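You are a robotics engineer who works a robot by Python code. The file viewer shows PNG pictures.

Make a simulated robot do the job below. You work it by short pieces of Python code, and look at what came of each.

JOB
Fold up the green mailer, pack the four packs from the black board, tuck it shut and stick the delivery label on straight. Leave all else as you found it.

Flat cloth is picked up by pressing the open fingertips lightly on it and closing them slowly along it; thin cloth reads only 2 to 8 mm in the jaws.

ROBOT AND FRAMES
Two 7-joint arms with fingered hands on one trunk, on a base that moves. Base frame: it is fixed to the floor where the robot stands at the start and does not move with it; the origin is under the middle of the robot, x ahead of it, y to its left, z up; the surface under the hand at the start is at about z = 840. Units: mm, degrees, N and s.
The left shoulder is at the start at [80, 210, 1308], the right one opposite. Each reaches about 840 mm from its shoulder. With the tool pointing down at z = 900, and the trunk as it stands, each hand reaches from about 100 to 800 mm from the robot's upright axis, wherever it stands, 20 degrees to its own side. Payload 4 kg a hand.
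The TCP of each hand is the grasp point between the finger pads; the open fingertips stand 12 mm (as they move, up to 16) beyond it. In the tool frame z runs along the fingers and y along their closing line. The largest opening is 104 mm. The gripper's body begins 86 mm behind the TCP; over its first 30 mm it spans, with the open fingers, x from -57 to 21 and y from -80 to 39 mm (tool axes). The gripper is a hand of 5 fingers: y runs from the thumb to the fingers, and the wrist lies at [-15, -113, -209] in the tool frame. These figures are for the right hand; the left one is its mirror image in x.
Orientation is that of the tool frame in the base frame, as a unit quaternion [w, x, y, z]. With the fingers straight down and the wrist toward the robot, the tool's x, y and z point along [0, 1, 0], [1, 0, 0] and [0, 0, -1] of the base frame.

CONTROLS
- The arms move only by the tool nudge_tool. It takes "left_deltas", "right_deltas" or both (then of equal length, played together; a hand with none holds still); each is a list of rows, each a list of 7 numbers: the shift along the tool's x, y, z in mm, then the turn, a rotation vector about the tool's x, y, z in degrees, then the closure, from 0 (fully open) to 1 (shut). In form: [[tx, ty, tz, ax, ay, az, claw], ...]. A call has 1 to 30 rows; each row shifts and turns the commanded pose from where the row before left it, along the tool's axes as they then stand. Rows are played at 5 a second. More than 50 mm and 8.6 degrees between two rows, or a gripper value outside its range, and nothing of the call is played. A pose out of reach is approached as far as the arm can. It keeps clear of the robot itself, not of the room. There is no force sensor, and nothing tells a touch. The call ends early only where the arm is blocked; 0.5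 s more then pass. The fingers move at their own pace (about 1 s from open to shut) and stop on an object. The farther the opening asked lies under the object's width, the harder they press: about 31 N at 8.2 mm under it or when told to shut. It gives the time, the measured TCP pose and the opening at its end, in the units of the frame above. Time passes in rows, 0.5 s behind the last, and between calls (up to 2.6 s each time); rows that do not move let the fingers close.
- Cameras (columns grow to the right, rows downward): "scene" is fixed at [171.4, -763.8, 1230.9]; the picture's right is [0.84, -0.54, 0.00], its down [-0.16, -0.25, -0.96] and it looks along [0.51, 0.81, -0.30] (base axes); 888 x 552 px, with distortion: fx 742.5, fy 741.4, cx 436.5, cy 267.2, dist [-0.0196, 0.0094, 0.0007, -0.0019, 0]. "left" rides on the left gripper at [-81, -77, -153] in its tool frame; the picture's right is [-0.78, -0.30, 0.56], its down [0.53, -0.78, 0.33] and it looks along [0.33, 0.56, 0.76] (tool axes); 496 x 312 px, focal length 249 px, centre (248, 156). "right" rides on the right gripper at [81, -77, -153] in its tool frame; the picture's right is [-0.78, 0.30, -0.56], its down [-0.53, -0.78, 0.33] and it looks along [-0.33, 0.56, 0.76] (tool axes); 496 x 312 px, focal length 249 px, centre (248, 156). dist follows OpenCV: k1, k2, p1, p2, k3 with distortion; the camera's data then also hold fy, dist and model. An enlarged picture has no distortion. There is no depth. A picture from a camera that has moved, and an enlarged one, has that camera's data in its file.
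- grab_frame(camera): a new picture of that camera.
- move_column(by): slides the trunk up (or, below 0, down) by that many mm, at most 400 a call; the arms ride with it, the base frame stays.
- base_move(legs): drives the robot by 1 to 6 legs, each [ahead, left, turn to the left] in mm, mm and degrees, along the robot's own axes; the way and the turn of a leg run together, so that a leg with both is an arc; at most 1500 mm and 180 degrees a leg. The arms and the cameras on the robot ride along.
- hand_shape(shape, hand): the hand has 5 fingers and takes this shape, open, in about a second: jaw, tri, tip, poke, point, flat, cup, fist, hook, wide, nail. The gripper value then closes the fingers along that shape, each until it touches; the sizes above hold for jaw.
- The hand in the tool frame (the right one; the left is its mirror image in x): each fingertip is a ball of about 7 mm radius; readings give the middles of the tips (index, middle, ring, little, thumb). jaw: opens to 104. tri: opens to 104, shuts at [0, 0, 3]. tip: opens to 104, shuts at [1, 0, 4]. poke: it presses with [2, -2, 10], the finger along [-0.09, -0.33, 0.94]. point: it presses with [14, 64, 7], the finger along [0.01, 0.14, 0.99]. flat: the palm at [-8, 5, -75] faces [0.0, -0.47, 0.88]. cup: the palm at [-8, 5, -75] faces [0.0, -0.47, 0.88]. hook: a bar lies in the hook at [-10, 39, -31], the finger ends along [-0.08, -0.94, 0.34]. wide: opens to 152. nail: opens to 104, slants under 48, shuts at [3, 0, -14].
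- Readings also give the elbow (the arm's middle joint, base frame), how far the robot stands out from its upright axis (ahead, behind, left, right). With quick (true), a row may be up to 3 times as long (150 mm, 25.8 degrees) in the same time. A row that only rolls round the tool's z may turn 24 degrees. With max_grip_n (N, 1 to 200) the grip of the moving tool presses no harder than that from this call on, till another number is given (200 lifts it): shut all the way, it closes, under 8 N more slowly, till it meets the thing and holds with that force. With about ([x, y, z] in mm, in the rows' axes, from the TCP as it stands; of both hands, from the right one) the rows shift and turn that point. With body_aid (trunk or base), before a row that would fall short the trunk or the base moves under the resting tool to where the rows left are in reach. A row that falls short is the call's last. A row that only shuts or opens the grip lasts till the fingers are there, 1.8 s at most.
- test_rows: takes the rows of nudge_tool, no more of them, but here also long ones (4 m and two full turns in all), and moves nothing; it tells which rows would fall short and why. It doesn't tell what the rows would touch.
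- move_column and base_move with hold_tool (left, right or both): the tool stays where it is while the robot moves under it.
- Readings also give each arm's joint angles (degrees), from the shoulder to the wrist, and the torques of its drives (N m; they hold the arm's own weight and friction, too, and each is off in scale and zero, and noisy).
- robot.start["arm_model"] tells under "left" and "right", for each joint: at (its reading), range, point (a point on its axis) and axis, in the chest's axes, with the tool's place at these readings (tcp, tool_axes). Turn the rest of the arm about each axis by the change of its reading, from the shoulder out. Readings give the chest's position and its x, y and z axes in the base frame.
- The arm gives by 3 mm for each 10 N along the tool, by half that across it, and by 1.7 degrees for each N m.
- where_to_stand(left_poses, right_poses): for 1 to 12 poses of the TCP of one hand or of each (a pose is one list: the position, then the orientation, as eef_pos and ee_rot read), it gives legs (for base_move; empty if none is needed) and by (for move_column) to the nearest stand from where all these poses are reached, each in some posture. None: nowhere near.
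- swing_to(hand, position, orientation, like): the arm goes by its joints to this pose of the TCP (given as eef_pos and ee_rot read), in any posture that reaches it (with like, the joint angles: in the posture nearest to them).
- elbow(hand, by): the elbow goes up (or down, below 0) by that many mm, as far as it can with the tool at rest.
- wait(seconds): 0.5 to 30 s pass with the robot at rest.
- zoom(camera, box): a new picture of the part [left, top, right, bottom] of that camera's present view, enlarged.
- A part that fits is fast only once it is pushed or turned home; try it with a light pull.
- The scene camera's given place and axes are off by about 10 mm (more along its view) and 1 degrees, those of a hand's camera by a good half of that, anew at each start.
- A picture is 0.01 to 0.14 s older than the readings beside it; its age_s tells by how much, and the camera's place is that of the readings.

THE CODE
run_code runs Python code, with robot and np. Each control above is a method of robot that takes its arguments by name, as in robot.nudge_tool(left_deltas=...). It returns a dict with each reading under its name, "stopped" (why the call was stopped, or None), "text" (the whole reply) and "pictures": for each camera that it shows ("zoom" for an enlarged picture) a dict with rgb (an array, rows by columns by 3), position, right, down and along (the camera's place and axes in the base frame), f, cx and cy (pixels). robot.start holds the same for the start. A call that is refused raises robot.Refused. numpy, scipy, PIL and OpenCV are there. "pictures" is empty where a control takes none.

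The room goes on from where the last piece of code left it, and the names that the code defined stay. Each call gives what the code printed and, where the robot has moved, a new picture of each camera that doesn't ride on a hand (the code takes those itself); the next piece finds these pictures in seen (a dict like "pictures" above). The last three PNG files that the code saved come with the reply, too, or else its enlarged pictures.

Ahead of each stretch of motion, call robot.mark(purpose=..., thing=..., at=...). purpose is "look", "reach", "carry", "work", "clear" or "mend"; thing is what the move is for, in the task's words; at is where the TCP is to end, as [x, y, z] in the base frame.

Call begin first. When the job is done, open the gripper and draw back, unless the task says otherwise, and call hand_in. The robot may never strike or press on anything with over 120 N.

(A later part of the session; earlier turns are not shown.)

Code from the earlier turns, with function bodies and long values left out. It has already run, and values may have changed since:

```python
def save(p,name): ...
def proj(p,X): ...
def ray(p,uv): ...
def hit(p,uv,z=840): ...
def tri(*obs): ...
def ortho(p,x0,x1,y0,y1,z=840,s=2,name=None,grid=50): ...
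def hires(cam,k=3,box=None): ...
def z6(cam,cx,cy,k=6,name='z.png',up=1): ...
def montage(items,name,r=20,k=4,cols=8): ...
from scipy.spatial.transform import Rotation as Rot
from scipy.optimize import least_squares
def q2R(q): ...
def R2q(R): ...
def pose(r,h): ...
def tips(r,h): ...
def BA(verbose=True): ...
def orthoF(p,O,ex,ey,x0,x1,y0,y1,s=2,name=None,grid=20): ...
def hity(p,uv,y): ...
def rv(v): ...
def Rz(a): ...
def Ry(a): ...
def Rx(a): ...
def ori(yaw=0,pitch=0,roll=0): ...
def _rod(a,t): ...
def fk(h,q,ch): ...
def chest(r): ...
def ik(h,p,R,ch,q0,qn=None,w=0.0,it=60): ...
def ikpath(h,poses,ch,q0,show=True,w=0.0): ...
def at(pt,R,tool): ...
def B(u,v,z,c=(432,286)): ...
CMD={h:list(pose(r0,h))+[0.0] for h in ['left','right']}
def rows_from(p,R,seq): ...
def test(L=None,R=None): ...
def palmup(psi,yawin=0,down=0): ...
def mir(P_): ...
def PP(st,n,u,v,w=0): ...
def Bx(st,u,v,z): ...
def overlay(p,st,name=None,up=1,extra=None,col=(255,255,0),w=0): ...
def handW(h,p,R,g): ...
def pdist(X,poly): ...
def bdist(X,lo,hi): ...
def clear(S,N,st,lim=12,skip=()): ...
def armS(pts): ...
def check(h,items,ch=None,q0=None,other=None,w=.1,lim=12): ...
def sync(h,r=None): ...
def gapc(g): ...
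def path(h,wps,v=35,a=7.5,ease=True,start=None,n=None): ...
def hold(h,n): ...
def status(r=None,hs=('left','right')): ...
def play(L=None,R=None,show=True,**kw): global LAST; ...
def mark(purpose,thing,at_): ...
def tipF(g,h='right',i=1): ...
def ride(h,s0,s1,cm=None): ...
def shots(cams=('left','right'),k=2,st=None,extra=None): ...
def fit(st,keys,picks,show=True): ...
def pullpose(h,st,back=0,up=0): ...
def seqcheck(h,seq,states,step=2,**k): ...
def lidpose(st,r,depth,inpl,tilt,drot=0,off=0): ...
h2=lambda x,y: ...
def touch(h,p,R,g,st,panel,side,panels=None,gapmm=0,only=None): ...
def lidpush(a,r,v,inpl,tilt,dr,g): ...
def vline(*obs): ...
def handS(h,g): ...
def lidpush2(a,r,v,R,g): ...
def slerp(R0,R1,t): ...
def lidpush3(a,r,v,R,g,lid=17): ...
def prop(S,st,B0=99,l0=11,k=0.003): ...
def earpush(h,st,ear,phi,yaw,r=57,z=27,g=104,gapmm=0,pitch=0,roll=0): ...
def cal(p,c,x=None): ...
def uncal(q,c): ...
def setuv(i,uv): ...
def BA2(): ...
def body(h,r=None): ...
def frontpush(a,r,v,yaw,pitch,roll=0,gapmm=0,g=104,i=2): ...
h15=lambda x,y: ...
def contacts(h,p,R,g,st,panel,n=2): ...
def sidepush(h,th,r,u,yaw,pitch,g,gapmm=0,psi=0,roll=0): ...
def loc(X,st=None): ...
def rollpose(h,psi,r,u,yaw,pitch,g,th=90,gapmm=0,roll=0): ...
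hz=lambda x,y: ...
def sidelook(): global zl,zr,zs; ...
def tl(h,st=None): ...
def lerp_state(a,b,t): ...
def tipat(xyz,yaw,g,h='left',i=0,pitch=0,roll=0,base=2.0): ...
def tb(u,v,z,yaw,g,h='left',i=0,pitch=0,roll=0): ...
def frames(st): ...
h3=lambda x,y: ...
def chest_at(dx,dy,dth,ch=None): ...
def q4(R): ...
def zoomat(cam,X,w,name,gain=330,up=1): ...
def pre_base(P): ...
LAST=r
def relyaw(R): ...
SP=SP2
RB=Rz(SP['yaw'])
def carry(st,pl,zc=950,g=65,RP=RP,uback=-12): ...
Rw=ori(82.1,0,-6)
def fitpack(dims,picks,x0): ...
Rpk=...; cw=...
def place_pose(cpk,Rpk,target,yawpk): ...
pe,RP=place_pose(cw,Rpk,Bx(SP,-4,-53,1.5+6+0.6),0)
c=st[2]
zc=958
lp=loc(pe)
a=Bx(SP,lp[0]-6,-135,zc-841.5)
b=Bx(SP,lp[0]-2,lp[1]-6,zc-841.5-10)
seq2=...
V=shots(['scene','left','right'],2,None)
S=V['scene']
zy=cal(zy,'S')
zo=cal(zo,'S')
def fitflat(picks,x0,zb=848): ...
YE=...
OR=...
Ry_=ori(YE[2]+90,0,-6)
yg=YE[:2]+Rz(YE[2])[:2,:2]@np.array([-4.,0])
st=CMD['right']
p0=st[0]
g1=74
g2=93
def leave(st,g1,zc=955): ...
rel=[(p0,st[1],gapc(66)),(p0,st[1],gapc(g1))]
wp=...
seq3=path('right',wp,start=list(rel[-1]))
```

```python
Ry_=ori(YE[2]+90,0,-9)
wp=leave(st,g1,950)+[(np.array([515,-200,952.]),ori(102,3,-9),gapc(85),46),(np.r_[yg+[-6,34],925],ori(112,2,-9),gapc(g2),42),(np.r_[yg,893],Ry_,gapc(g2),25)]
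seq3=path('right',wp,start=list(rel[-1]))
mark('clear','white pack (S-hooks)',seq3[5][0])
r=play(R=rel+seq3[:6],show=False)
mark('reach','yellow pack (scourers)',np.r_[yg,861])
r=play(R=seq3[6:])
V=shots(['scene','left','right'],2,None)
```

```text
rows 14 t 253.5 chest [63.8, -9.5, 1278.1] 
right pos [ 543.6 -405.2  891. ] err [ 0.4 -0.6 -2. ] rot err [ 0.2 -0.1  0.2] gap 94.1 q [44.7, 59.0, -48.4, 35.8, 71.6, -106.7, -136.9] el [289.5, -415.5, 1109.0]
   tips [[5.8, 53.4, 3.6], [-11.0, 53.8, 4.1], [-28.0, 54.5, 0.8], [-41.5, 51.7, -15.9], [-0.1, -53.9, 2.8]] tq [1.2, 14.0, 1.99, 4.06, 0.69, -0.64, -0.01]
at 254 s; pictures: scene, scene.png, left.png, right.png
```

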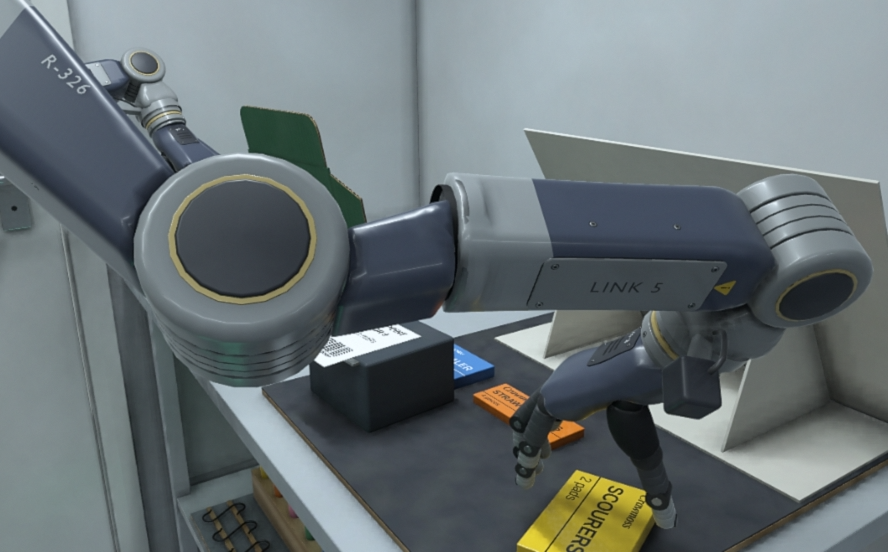

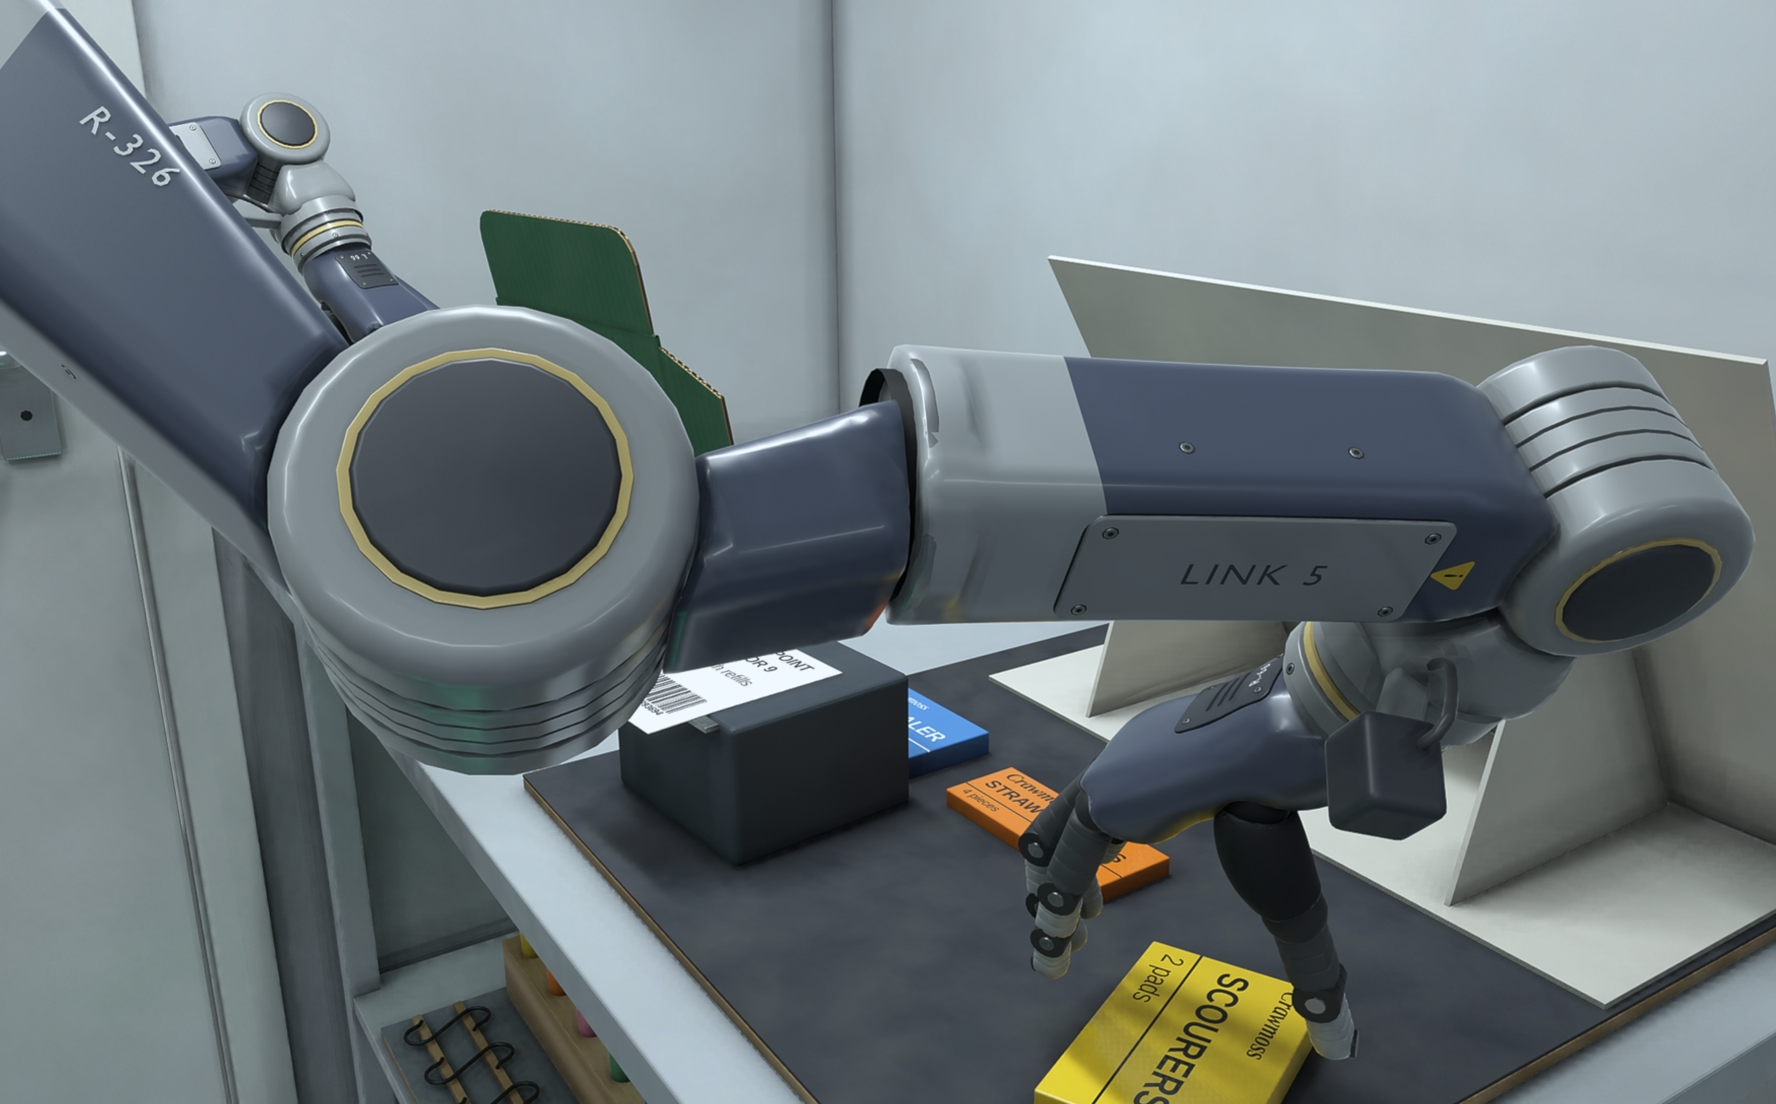

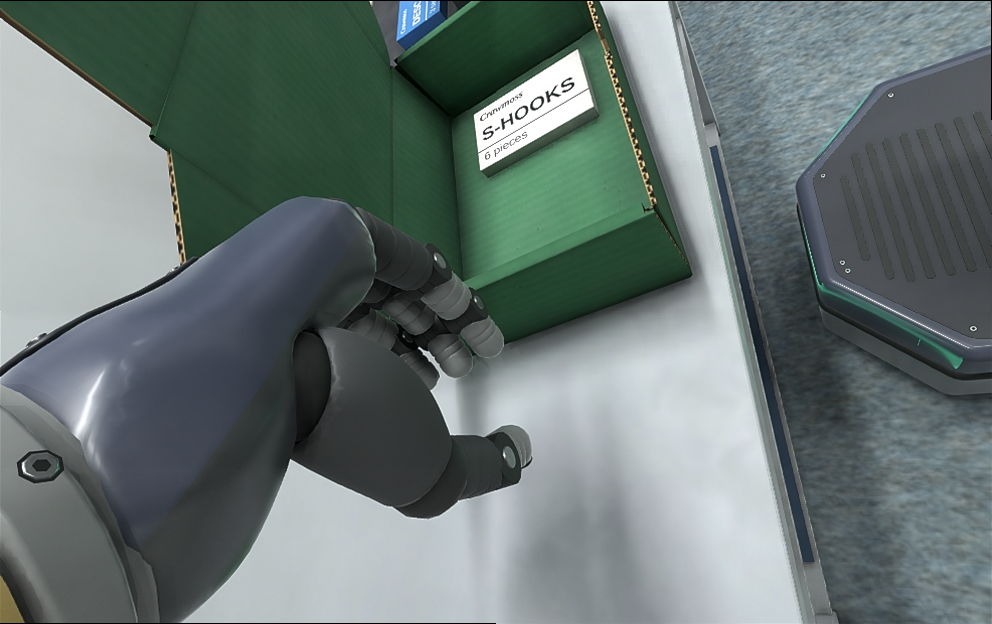

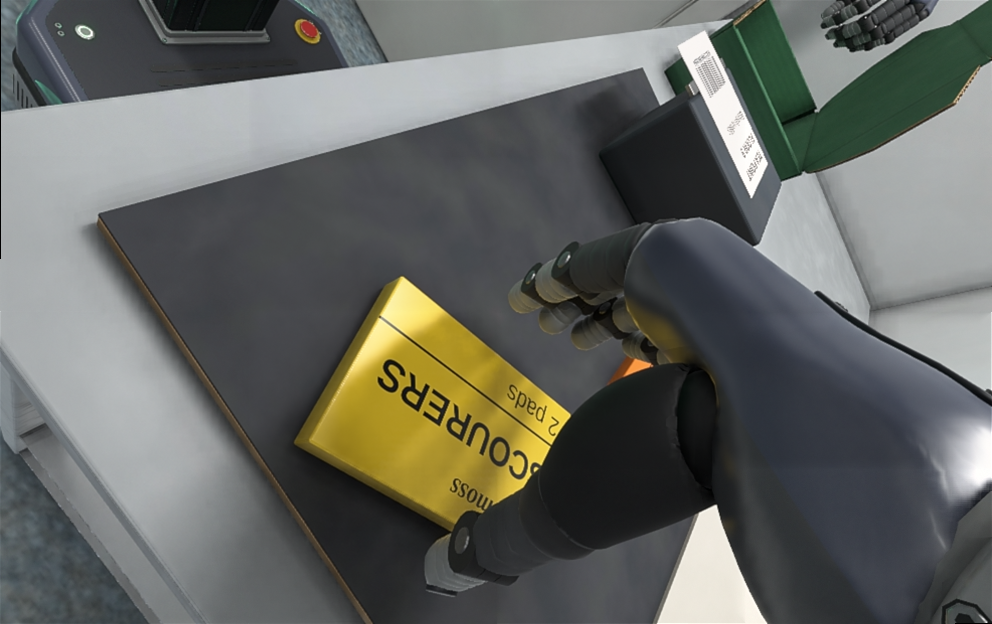

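```python
Rr=V['right']
YE2=fitflat([((1,1,1),zy,(388,221)),((1,-1,1),zy,(731,325)),((1,-1,-1),zy,(726,390)),((-1,1,1),zy,(154,516)),((-1,1,1),Rr,(402,276)),((-1,-1,1),Rr,(307,443)),((-1,-1,-1),Rr,(295,442))],YE)
print(hit(Rr,(402,276),863.5),hit(Rr,(307,443),863.5),[np.r_[YE[:2],863.5]+Rz(YE[2])@np.array([-YE[3]/2,s*YE[4]/2,0]) for s in (1,-1)])
yg=YE2[:2]+Rz(YE2[2])[:2,:2]@np.array([-4.,0]);Ry_=ori(YE2[2]+90,0,-9)
if np.linalg.norm(YE2[:2]-YE[:2])<4:
    pg=np.r_[yg,861.2]
    seq=path('right',[(pg+[0,0,8],Ry_,gapc(g2),14),(pg,Ry_,gapc(g2-3),7)])+[(pg,Ry_,gapc(78)),(pg,Ry_,gapc(65)),(pg,Ry_,gapc(65))]
    mark('reach','yellow pack (scourers)',pg)
    r=play(R=seq,max_grip_n=12)
    V=shots(['right'],2,None)
```

```text
flat [548.4, -401.3, 25.4, 114.1, 75.1, 13.9] res [0.3 0.6 1.  0.7 0.2 1.  1.2]
[ 480.78943617 -392.8862773   863.5       ] [ 512.87649939 -461.04452622  863.5       ] [array([ 478.68803495, -394.13184764,  863.5       ]), array([ 510.95787883, -461.421157  ,  863.5       ])]
rows 6 t 255.6 chest [63.5, -9.2, 1278.1] 
right pos [ 544.5 -403.3  862. ] err [-0.3 -0.3  0.8] rot err [ 0.1 -0.1 -0. ] gap 76.7 q [42.4, 58.3, -48.3, 29.6, 70.7, -102.8, -140.8] el [290.1, -408.5, 1107.5]
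   tips [[6.2, 45.1, 3.4], [-11.6, 45.4, 3.9], [-27.3, 44.8, 0.1], [-43.1, 45.7, -13.2], [-0.4, -39.9, 4.2]] tq [0.75, 13.53, 1.34, 3.11, 0.4, -0.43, -0.09]
at 256 s; pictures: scene, right.png
```

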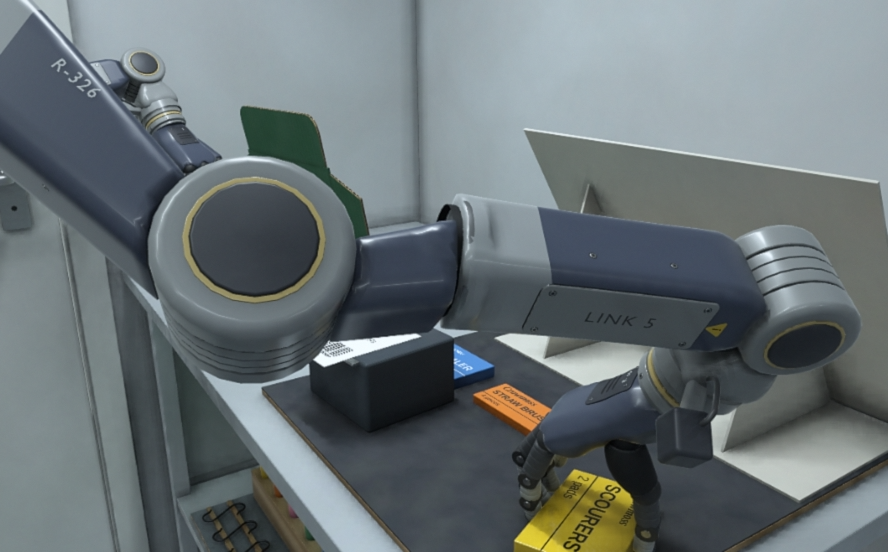

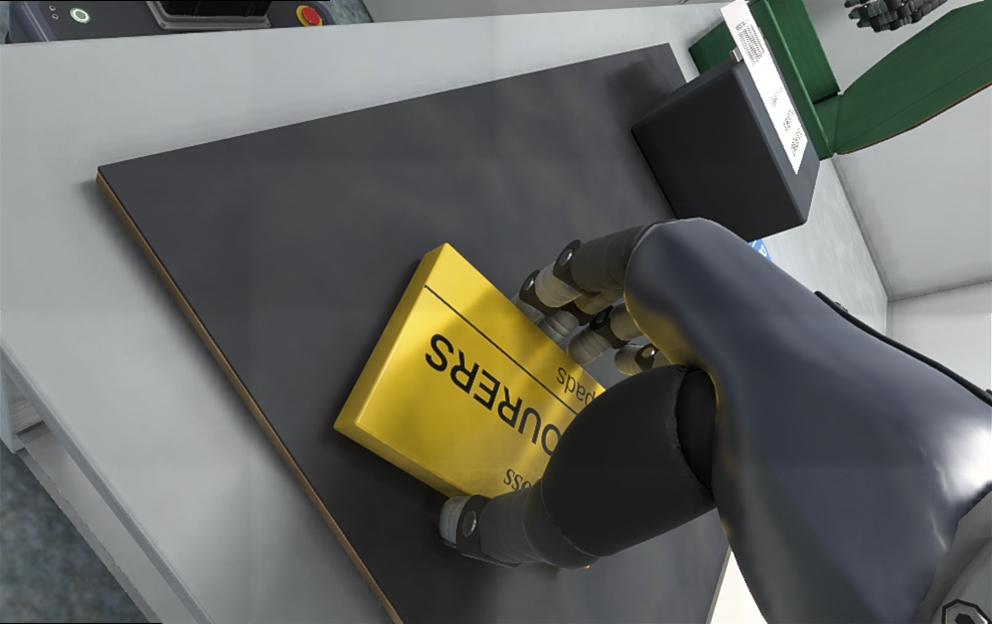

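```python
p0=CMD['right'][0];c=CMD['right'][2]
mark('carry','yellow pack (scourers)',Bx(SP,-8,42,15))
seq=path('right',[(p0+[0,0,14],Ry_,c,8),(p0+[-4,22,42],ori(YE2[2]+88,0,-9),c,16)])
r=play(R=[CMD['right']]+seq)
V=shots(['scene','right'],2,None)
```

```text
rows 7 t 257.5 chest [63.7, -9.5, 1278.1] 
right pos [ 541.4 -381.1  901.9] err [ 0.6 -0.1 -1.3] rot err [-0.2  0.   0.1] gap 70.9 q [46.8, 56.1, -49.2, 45.3, 73.0, -106.8, -128.5] el [276.9, -415.2, 1099.8]
   tips [[6.3, 43.1, 3.7], [-10.7, 44.0, 4.2], [-27.3, 44.8, 0.1], [-42.3, 39.8, -12.2], [0.3, -41.3, 2.9]] tq [0.53, 13.82, 2.39, 3.73, 0.85, -0.52, -0.09]
at 257 s; pictures: scene, scene.png, right.png
```

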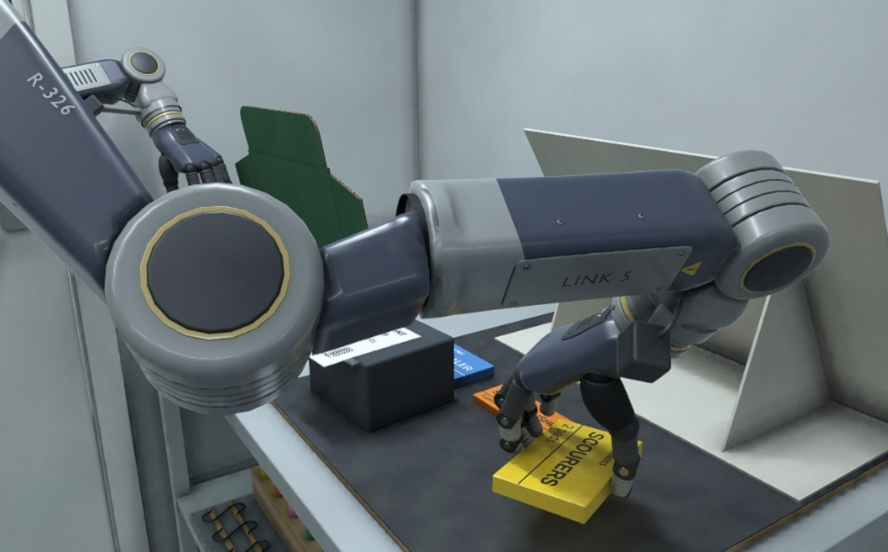

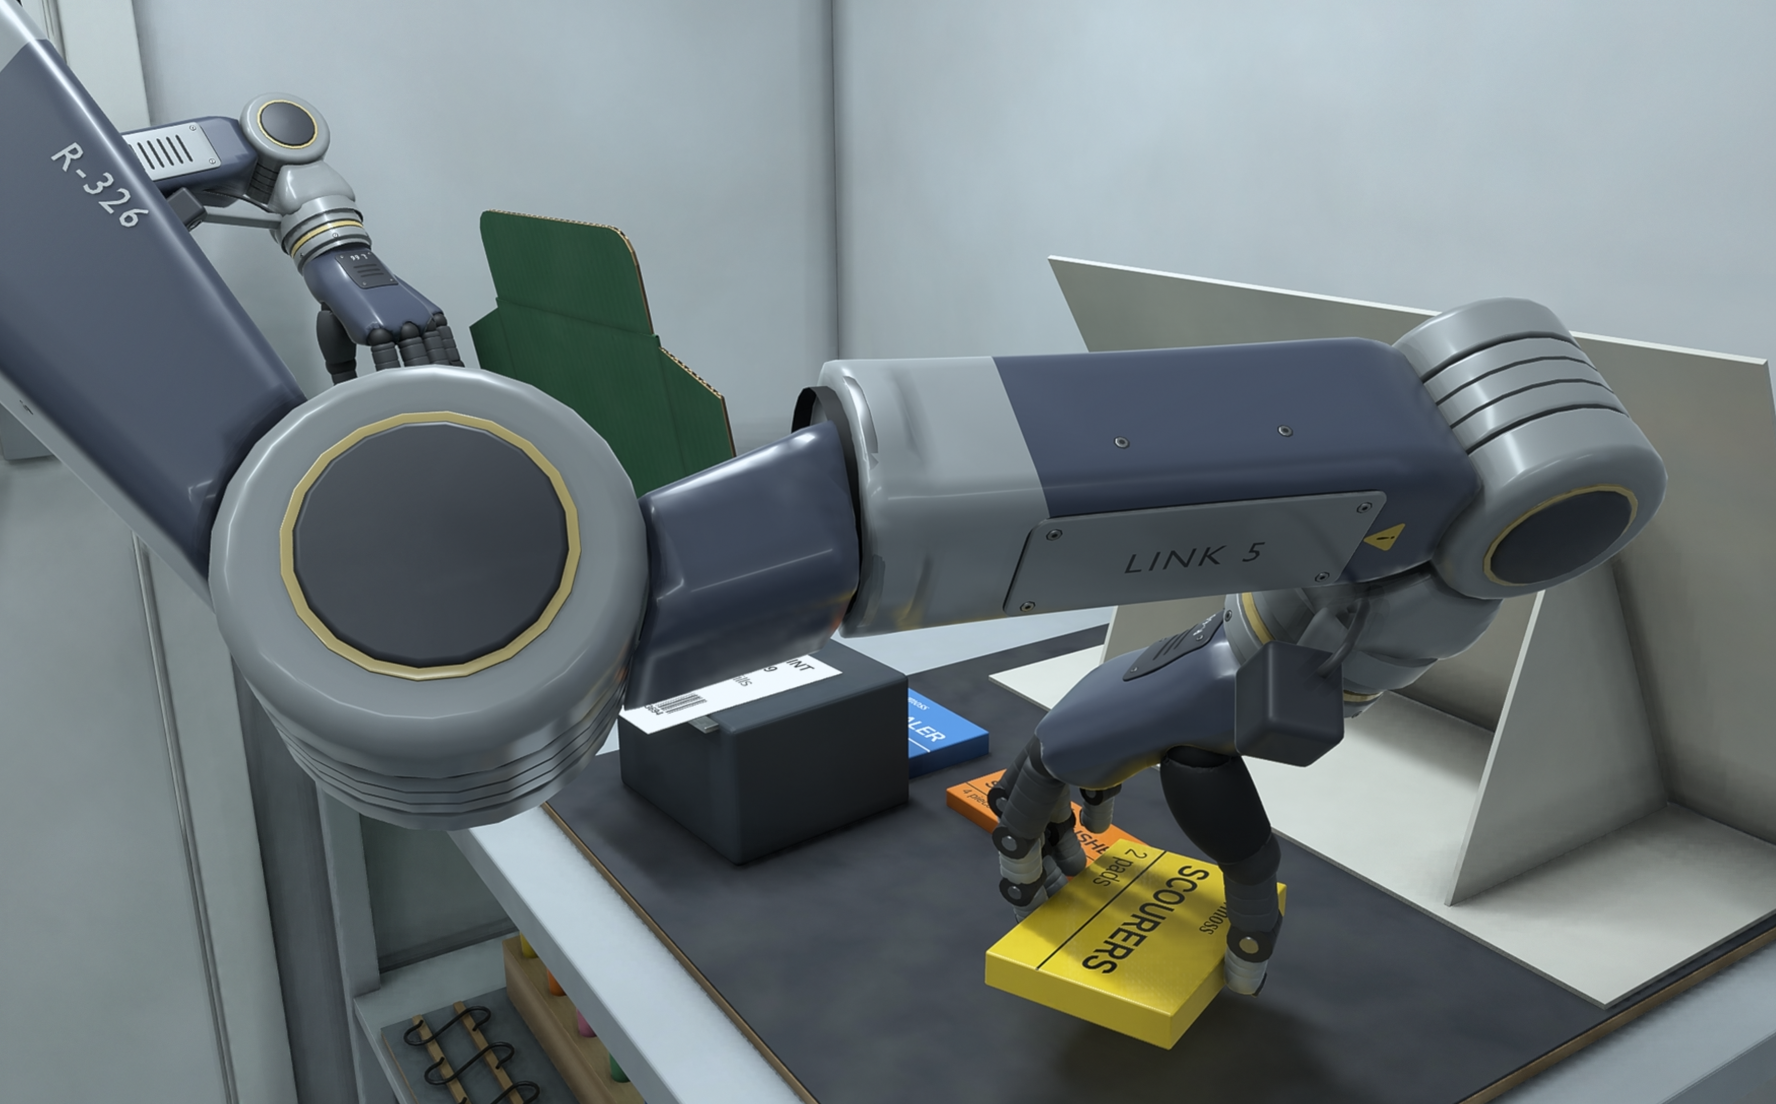

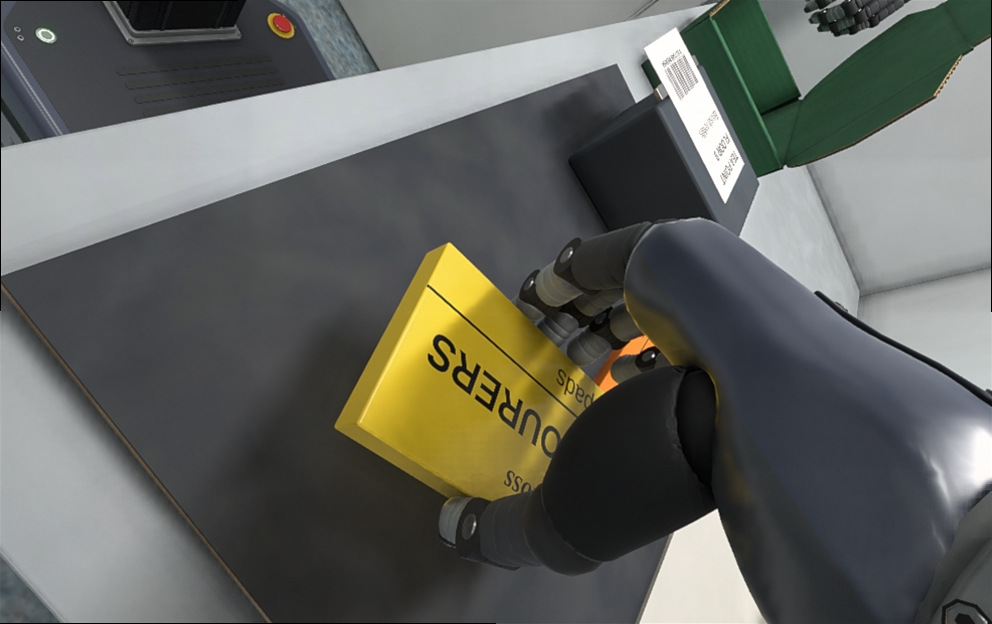

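```python
S,Rr=V['scene'],V['right']
cy_,Rpk=fitpack((115,75,14),[((-1,1,1),S,(986,952)),((-1,1,-1),S,(986,984)),((-1,-1,1),S,(1172,1016)),((-1,-1,-1),S,(1169,1050)),((1,-1,1),S,(1286,885)),((1,1,1),S,(1120,839)),((-1,1,1),Rr,(449,241)),((-1,-1,1),Rr,(357,423)),((-1,-1,-1),Rr,(335,427))],[545,-380,895,0,0,23])
p,R=pose(LAST,'right');print('in hand',(R.T@(cy_-p)).round(1),'world off',(cy_-p).round(1))
pe,RP=place_pose(cy_,Rpk,Bx(SP,-3,43,1.5+7+0.6),0)
print(pe,loc(pe),Rot.from_matrix(RP@(RB@ori(90)).T).as_rotvec(degrees=True))
st=CMD['right'];p0=st[0];c=st[2];zc=960;lp=loc(pe)
a=Bx(SP,lp[0]-8,-135,zc-841.5);b=Bx(SP,lp[0]-3,lp[1]-10,zc-841.5-14)
seq2=path('right',[(np.array([525,-290,945.]),ori(105,1,-9),c,34),(np.array([508,-190,zc]),ori(100,1,-9),c,42),(a,RP,c,44),(b,RP,c,38),(pe+[0,0,25],RP,c,25),(pe,RP,c,9)])
o=seqcheck('right',seq2,SP,step=2,w=.0001,lim=16,other=body('left'))
```

```text
pack [ 544.3 -377.3  897.9   -1.1    2.8   23.2] res [0.3 0.7 0.4 0.9 0.7 0.4 0.4 0.6 0.4]
in hand [-3.5  2.4  4.6] world off [ 2.9  3.8 -4. ]
[479.20753225 232.30454313 854.3903747 ] [-7.33929667 40.56415111 12.8903747 ] [  2.26714849 -11.4741102    0.23258811]
0        [  47   55  -48   48   73 -107 -125]  el [ 275 -414 1095] wr [ 566 -485 1118] [] other upper-upper 482
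2        [  48   49  -46   64   73 -108 -110]  el [ 258 -400 1071] wr [ 548 -437 1143] [] other upper-upper 476
4        [  45   42  -45   79   71 -106  -93]  el [ 248 -375 1046] wr [ 525 -367 1161] [] other upper-upper 466
6        [  39   37  -47   90   67 -100  -79]  el [ 247 -346 1030] wr [ 507 -283 1167] [] other ring-idx 454
8        [ 28  35 -49  94  61 -92 -68]  el [ 260 -318 1024] wr [ 494 -196 1167] [] other ring-idx 366
10       [ 15  36 -51  92  56 -83 -57]  el [ 286 -289 1029] wr [ 483 -108 1166] [] other ring-idx 279
12       [  0  41 -51  85  52 -76 -47]  el [ 318 -249 1044] wr [ 476  -23 1166] [] other ring-idx 194
14       [-15  48 -50  73  50 -68 -40]  el [ 343 -191 1068] wr [ 467   66 1160] [] other ring-idx 104
16       [-23  50 -49  64  49 -63 -39]  el [ 346 -162 1077] wr [ 465  106 1146] [] other ring-idx 66
18       [-25  48 -49  56  50 -55 -44]  el [ 333 -155 1066] wr [ 466  113 1090] [] other ring-idx 79
20       [-27  46 -48  53  50 -52 -47]  el [ 327 -153 1061] wr [ 466  113 1066] ['base:idx_tip 6', 'table:idx_tip 9'] other ring-idx_tip 90
22       [-27  46 -48  52  50 -51 -48]  el [ 324 -152 1059] wr [ 466  113 1061] ['base:idx_tip 0', 'table:idx_tip 3'] other ring-idx_tip 92
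at 257 s; pictures: none, as the robot has not moved
```

```python
mark('carry','yellow pack (scourers)',pe)
r=play(R=seq2)
V=shots(['left','right'],2,None)
```

```text
rows 23 t 262.6 chest [62.0, -6.7, 1279.3] 
right pos [478.9 233.3 855.5] err [-0.3  1.   1.1] rot err [-0.1  0.1  0.2] gap 69.2 q [-24.9, 47.6, -54.2, 52.2, 53.7, -49.6, -45.7] el [335.3, -156.8, 1065.7]
   tips [[6.3, 43.1, 3.7], [-10.5, 44.1, 2.4], [-26.9, 44.5, -1.1], [-42.3, 39.8, -12.2], [0.3, -41.3, 2.9]] tq [1.44, 11.21, 2.1, 3.3, -0.03, 0.72, -0.19]
at 263 s; pictures: scene, left.png, right.png
```

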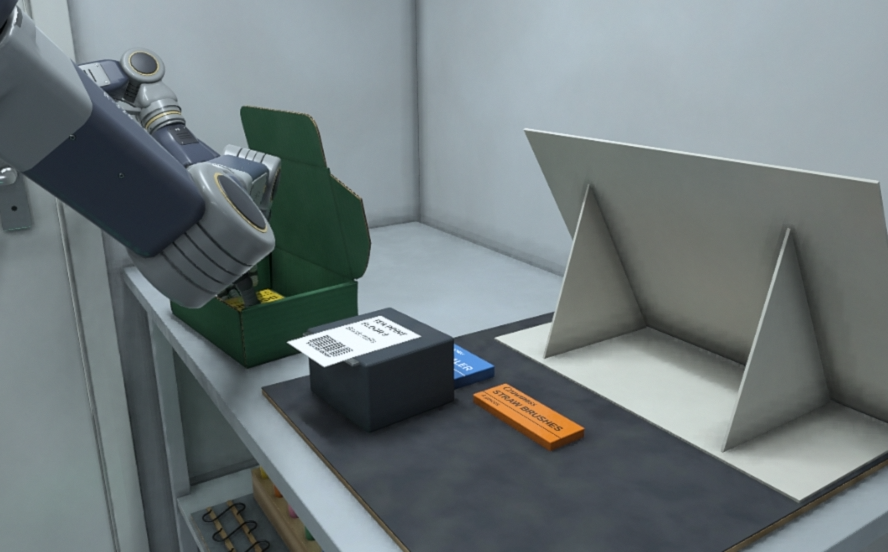

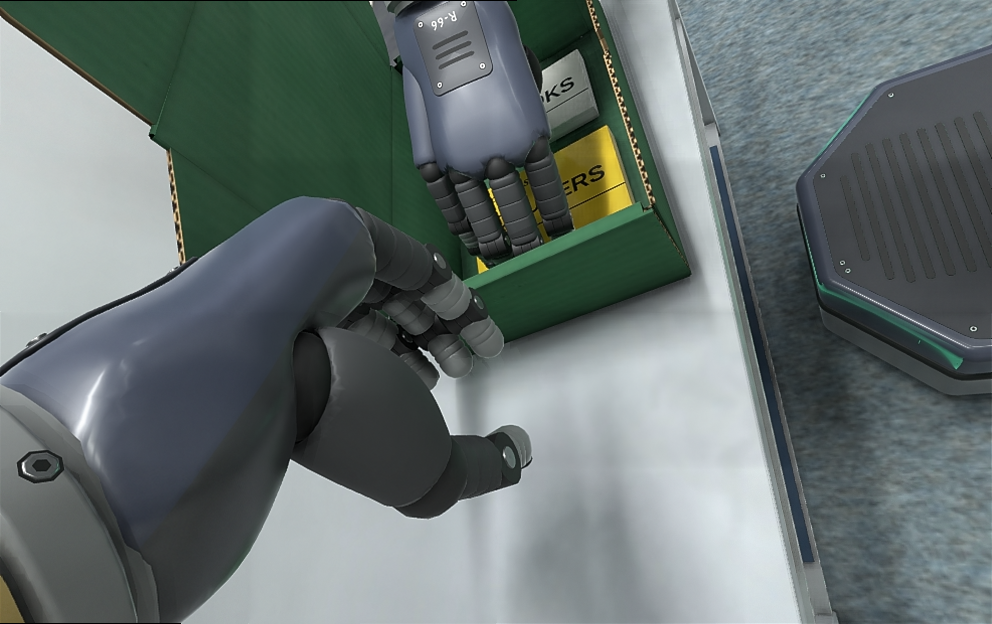

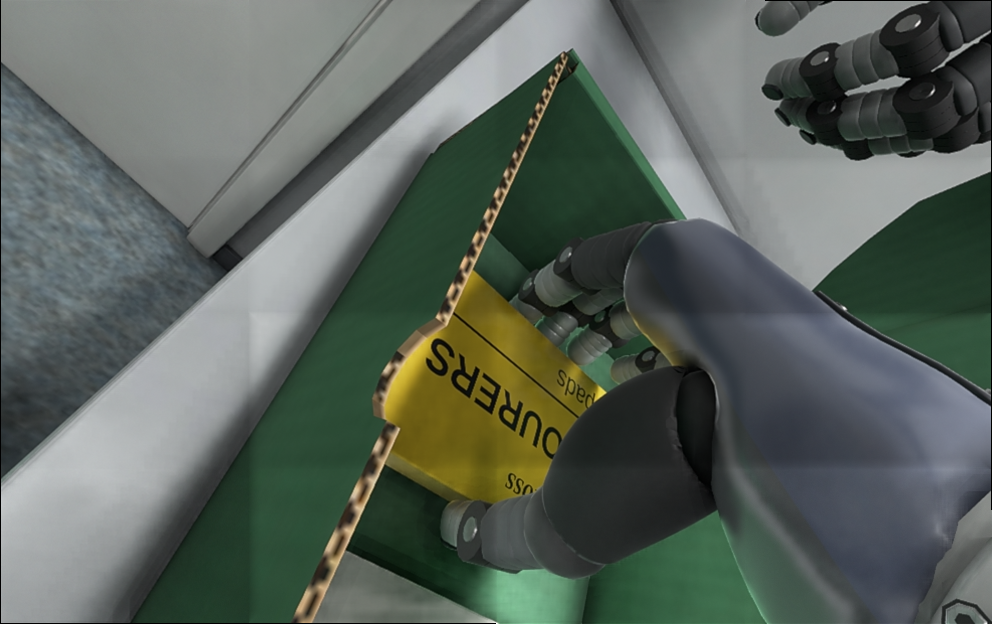

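```python
st=CMD['right'];p0=st[0];g1=82;g2=64
Ro_=ori(OR[2]-90,0,-4);og=OR[:2]+Rz(OR[2])[:2,:2]@np.array([5.,0])
rel=[(p0,st[1],gapc(75)),(p0,st[1],gapc(g1))]
lp=loc(p0)
wp=[(p0+[0,0,14],st[1],gapc(g1),10),(Bx(SP,lp[0]-2,lp[1]-12,92),st[1],gapc(g1),32),(Bx(SP,lp[0]-4,-90,112),RB@ori(76,0,-9),gapc(76),44),(np.array([535,-30,958.]),ori(55,0,-7),gapc(70),44),(np.array([600,-175,950.]),ori(20,0,-5),gapc(g2),44),(np.r_[og+[-1,4],905],Ro_,gapc(g2),30),(np.r_[og,882],Ro_,gapc(g2),20)]
seq3=path('right',wp,start=list(rel[-1]),a=8)
o=seqcheck('right',seq3+[(np.r_[og,860],Ro_,gapc(g2))],SP,step=2,w=.0001,lim=16,other=body('left'))
```

```text
0        [-25  47 -53  52  54 -50 -47]  el [ 332 -156 1068] wr [ 466  113 1062] ['base:idx_tip 1', 'table:idx_tip 4'] other ring-idx_tip 89
2        [-24  48 -53  55  52 -53 -44]  el [ 336 -158 1071] wr [ 466  113 1084] [] other ring-idx 80
4        [-20  50 -52  65  51 -62 -40]  el [ 346 -169 1078] wr [ 466  100 1141] [] other ring-idx 70
6        [ -9  44 -52  79  46 -70 -33]  el [ 329 -216 1055] wr [ 461   34 1158] [] other idx-idx 138
8        [  3  37 -51  91  40 -76 -28]  el [ 296 -254 1032] wr [ 457  -37 1164] [] other idx-idx 216
10       [ 11  32 -48  96  33 -79 -23]  el [ 269 -271 1018] wr [ 458  -91 1167] ['WR:lit -2'] other idx-idx 290
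12       [ 17  29 -44  98  28 -81 -18]  el [ 251 -280 1011] wr [ 465 -138 1167] [] other idx-idx 364
14       [ 21  29 -40  97  23 -80 -14]  el [ 243 -286 1009] wr [ 478 -180 1165] [] other cam-idx 418
16       [ 23  29 -37  94  18 -79  -7]  el [ 243 -289 1010] wr [ 491 -209 1160] [] other upper-upper 434
18       [ 22  27 -34  88   8 -74   6]  el [ 236 -284 1006] wr [ 503 -222 1130] [] other upper-upper 432
20       [ 23  25 -34  84   6 -69   7]  el [ 227 -280 1002] wr [ 507 -228 1098] [] other upper-upper 430
22       [ 23  23 -34  80   5 -64   6]  el [ 219 -276  998] wr [ 507 -229 1070] ['table:idx_tip 9', 'board:idx_tip 0'] other upper-upper 428
at 263 s; pictures: none, as the robot has not moved
```

```python
wp=[(p0+[0,0,14],st[1],gapc(g1),10),(Bx(SP,lp[0]-2,lp[1]-12,92),st[1],gapc(g1),32),(Bx(SP,lp[0]-8,-90,112),RB@ori(78,0,-9),gapc(76),44),(np.array([500,-45,958.]),ori(60,0,-7),gapc(70),44),(np.array([580,-185,950.]),ori(22,0,-5),gapc(g2),44),(np.r_[og+[-2,3],905],Ro_,gapc(g2),30),(np.r_[og,882],Ro_,gapc(g2),20)]
seq3=path('right',wp,start=list(rel[-1]),a=8)
bad=False
for i,(p_,R_,c_) in enumerate(seq3):
    S_,N_=handW('right',p_,R_,104*(1-c_));cl=clear(S_,N_,SP,12)
    if cl: print(i,cl)
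    if i>4 and any(k[:2] in('WR','li','T:') for k in cl): bad=True
if not bad:
    mark('clear','yellow pack (scourers)',seq3[4][0])
    r=play(R=rel+seq3[:5],show=False)
    mark('reach','orange pack (straw brushes)',np.r_[og,860])
    r=play(R=seq3[5:])
    V=shots(['scene','left','right'],2,None)
```

```text
0 ['base:idx_tip 1', 'table:idx_tip 4']
1 ['base:idx_tip 7', 'table:idx_tip 10']
rows 19 t 269.4 chest [63.8, -6.8, 1278.8] 
right pos [ 619.1 -222.6  881.8] err [-1.4  1.5 -0.2] rot err [-0.3  0.2  0.3] gap 64.4 q [28.7, 26.3, -42.6, 84.3, 7.8, -67.9, 9.6] el [226.9, -294.7, 1004.6]
   tips [[5.5, 38.6, 4.1], [-11.1, 38.7, 3.5], [-27.4, 40.3, -0.5], [-42.2, 38.0, -10.6], [0.3, -39.2, 2.5]] tq [0.53, 9.28, 1.43, 5.47, -0.25, 0.82, -0.06]
at 269 s; pictures: scene, scene.png, left.png, right.png
```

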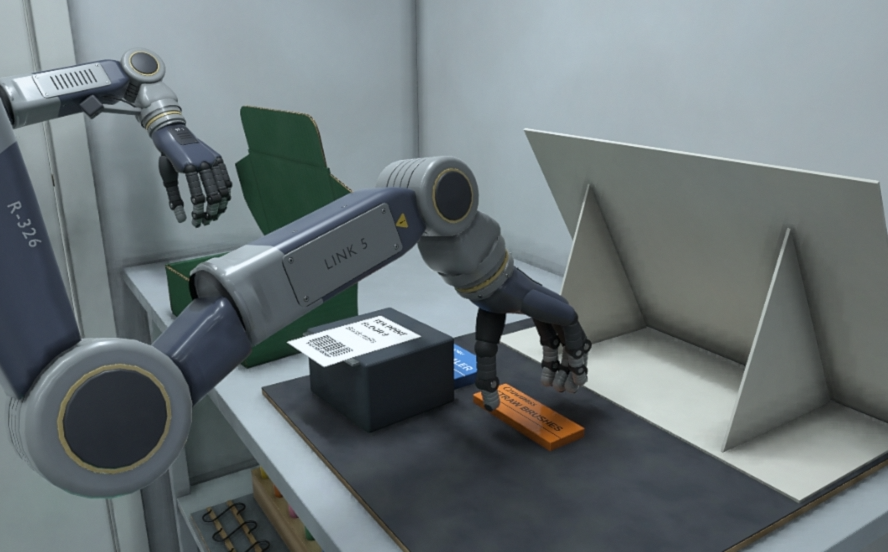

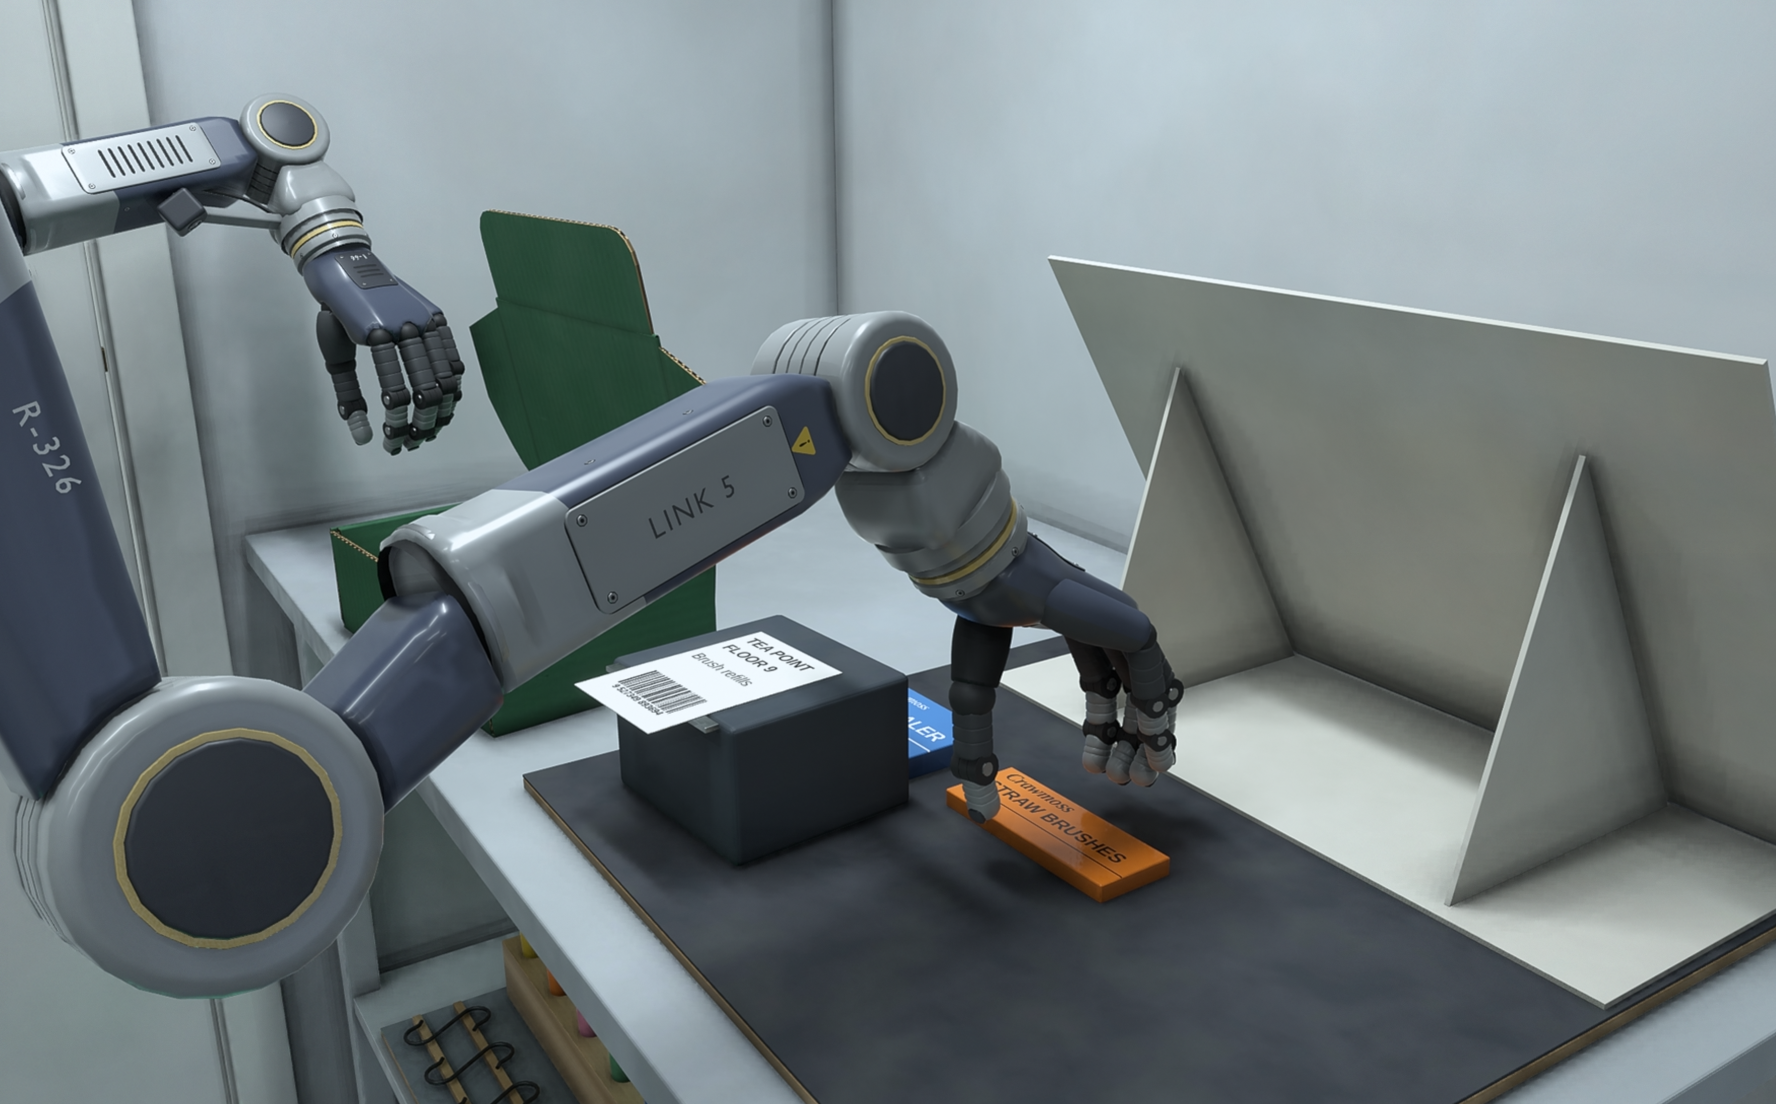

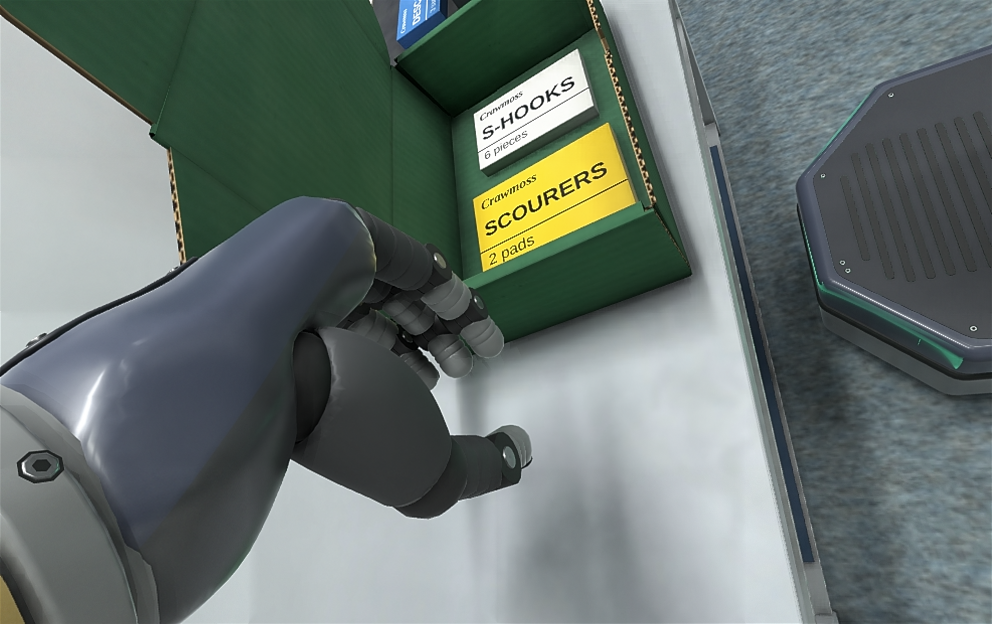

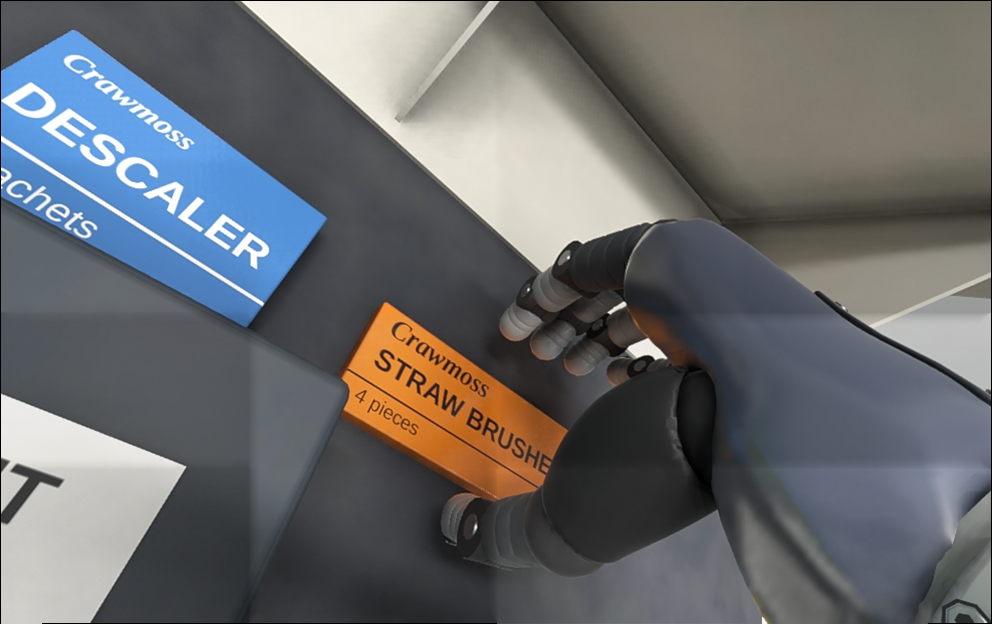

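```python
Rr=V['right'];RBLUE=Rr
print('orange',hit(Rr,(386,302),857.7).round(1),hit(Rr,(470,489),857.7).round(1),(np.r_[OR[:2],857.7]+Rz(OR[2])@np.array([OR[3]/2,-OR[4]/2,0])).round(1))
print('blue',[hit(Rr,uv,861.5).round(1) for uv in [(74,29),(327,218),(248,327),(0,72)]],tri((Rr,(327,218)),(zo,(420,177))))
print('label',hit(Rr,(186,466),925))
d=hit(Rr,(386,302),857.7)-(np.r_[OR[:2],857.7]+Rz(OR[2])@np.array([OR[3]/2,-OR[4]/2,0]))
if np.linalg.norm(d)<5:
    pg=np.r_[og+d[:2]*0.7,860.0]
    seq=path('right',[(pg+[0,0,7],Ro_,gapc(g2-2),12),(pg,Ro_,gapc(g2-4),6)])+[(pg,Ro_,gapc(47)),(pg,Ro_,gapc(35)),(pg,Ro_,gapc(35))]
    mark('reach','orange pack (straw brushes)',pg)
    r=play(R=seq,max_grip_n=12)
    if 37<r['right_finger_gap']<52:
        c=CMD['right'][2]
        mark('carry','orange pack (straw brushes)',Bx(SP,-8,42,28))
        r=play(R=[CMD['right']]+path('right',[(pg+[0,0,14],Ro_,c,8),(pg+[-3,0,42],Ro_,c,16)]))
    V=shots(['scene','right'],2,None)
```

```text
orange [ 640.2 -169.1  857.7] [ 595.6 -235.7  857.7] [ 640.9 -168.5  857.7]
blue [array([648.7, -43.1, 861.5]), array([ 651.6, -132.9,  861.5]), array([ 600.3, -135.1,  861.5]), array([622.6, -43.9, 861.5])] (array([ 651.19134603, -132.93119873,  862.57339884]), [np.float64(0.3), np.float64(0.3)])
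label [ 550.96408028 -139.70648364  925.        ]
rows 6 t 271.6 chest [63.7, -6.6, 1278.9] 
right pos [ 621.2 -222.8  861.4] err [1.2 1.8 1.4] rot err [-0.3 -0.3  0.1] gap 41.6 q [28.7, 24.9, -42.7, 81.7, 6.9, -63.7, 9.3] el [219.5, -293.0, 999.8]
   tips [[5.9, 28.7, 4.4], [-11.1, 28.8, 4.2], [-26.9, 26.1, 0.2], [-43.3, 25.2, -11.9], [0.7, -26.3, 1.6]] tq [1.05, 6.49, 0.83, 4.53, -0.1, -0.12, -0.12]
rows 7 t 273.5 chest [63.8, -6.8, 1278.8] 
right pos [ 615.6 -223.7  902.1] err [-1.4  0.9  0.1] rot err [-0.3 -0.   0.3] gap 40.4 q [28.4, 27.0, -41.5, 87.5, 8.3, -71.6, 9.2] el [226.1, -297.1, 1002.5]
   tips [[5.9, 28.7, 4.4], [-11.1, 28.8, 4.2], [-26.9, 26.1, 0.2], [-43.3, 25.2, -11.9], [0.7, -26.3, 1.6]] tq [0.99, 9.33, 1.44, 5.58, -0.2, 0.76, -0.06]
at 273 s; pictures: scene, scene.png, right.png
```

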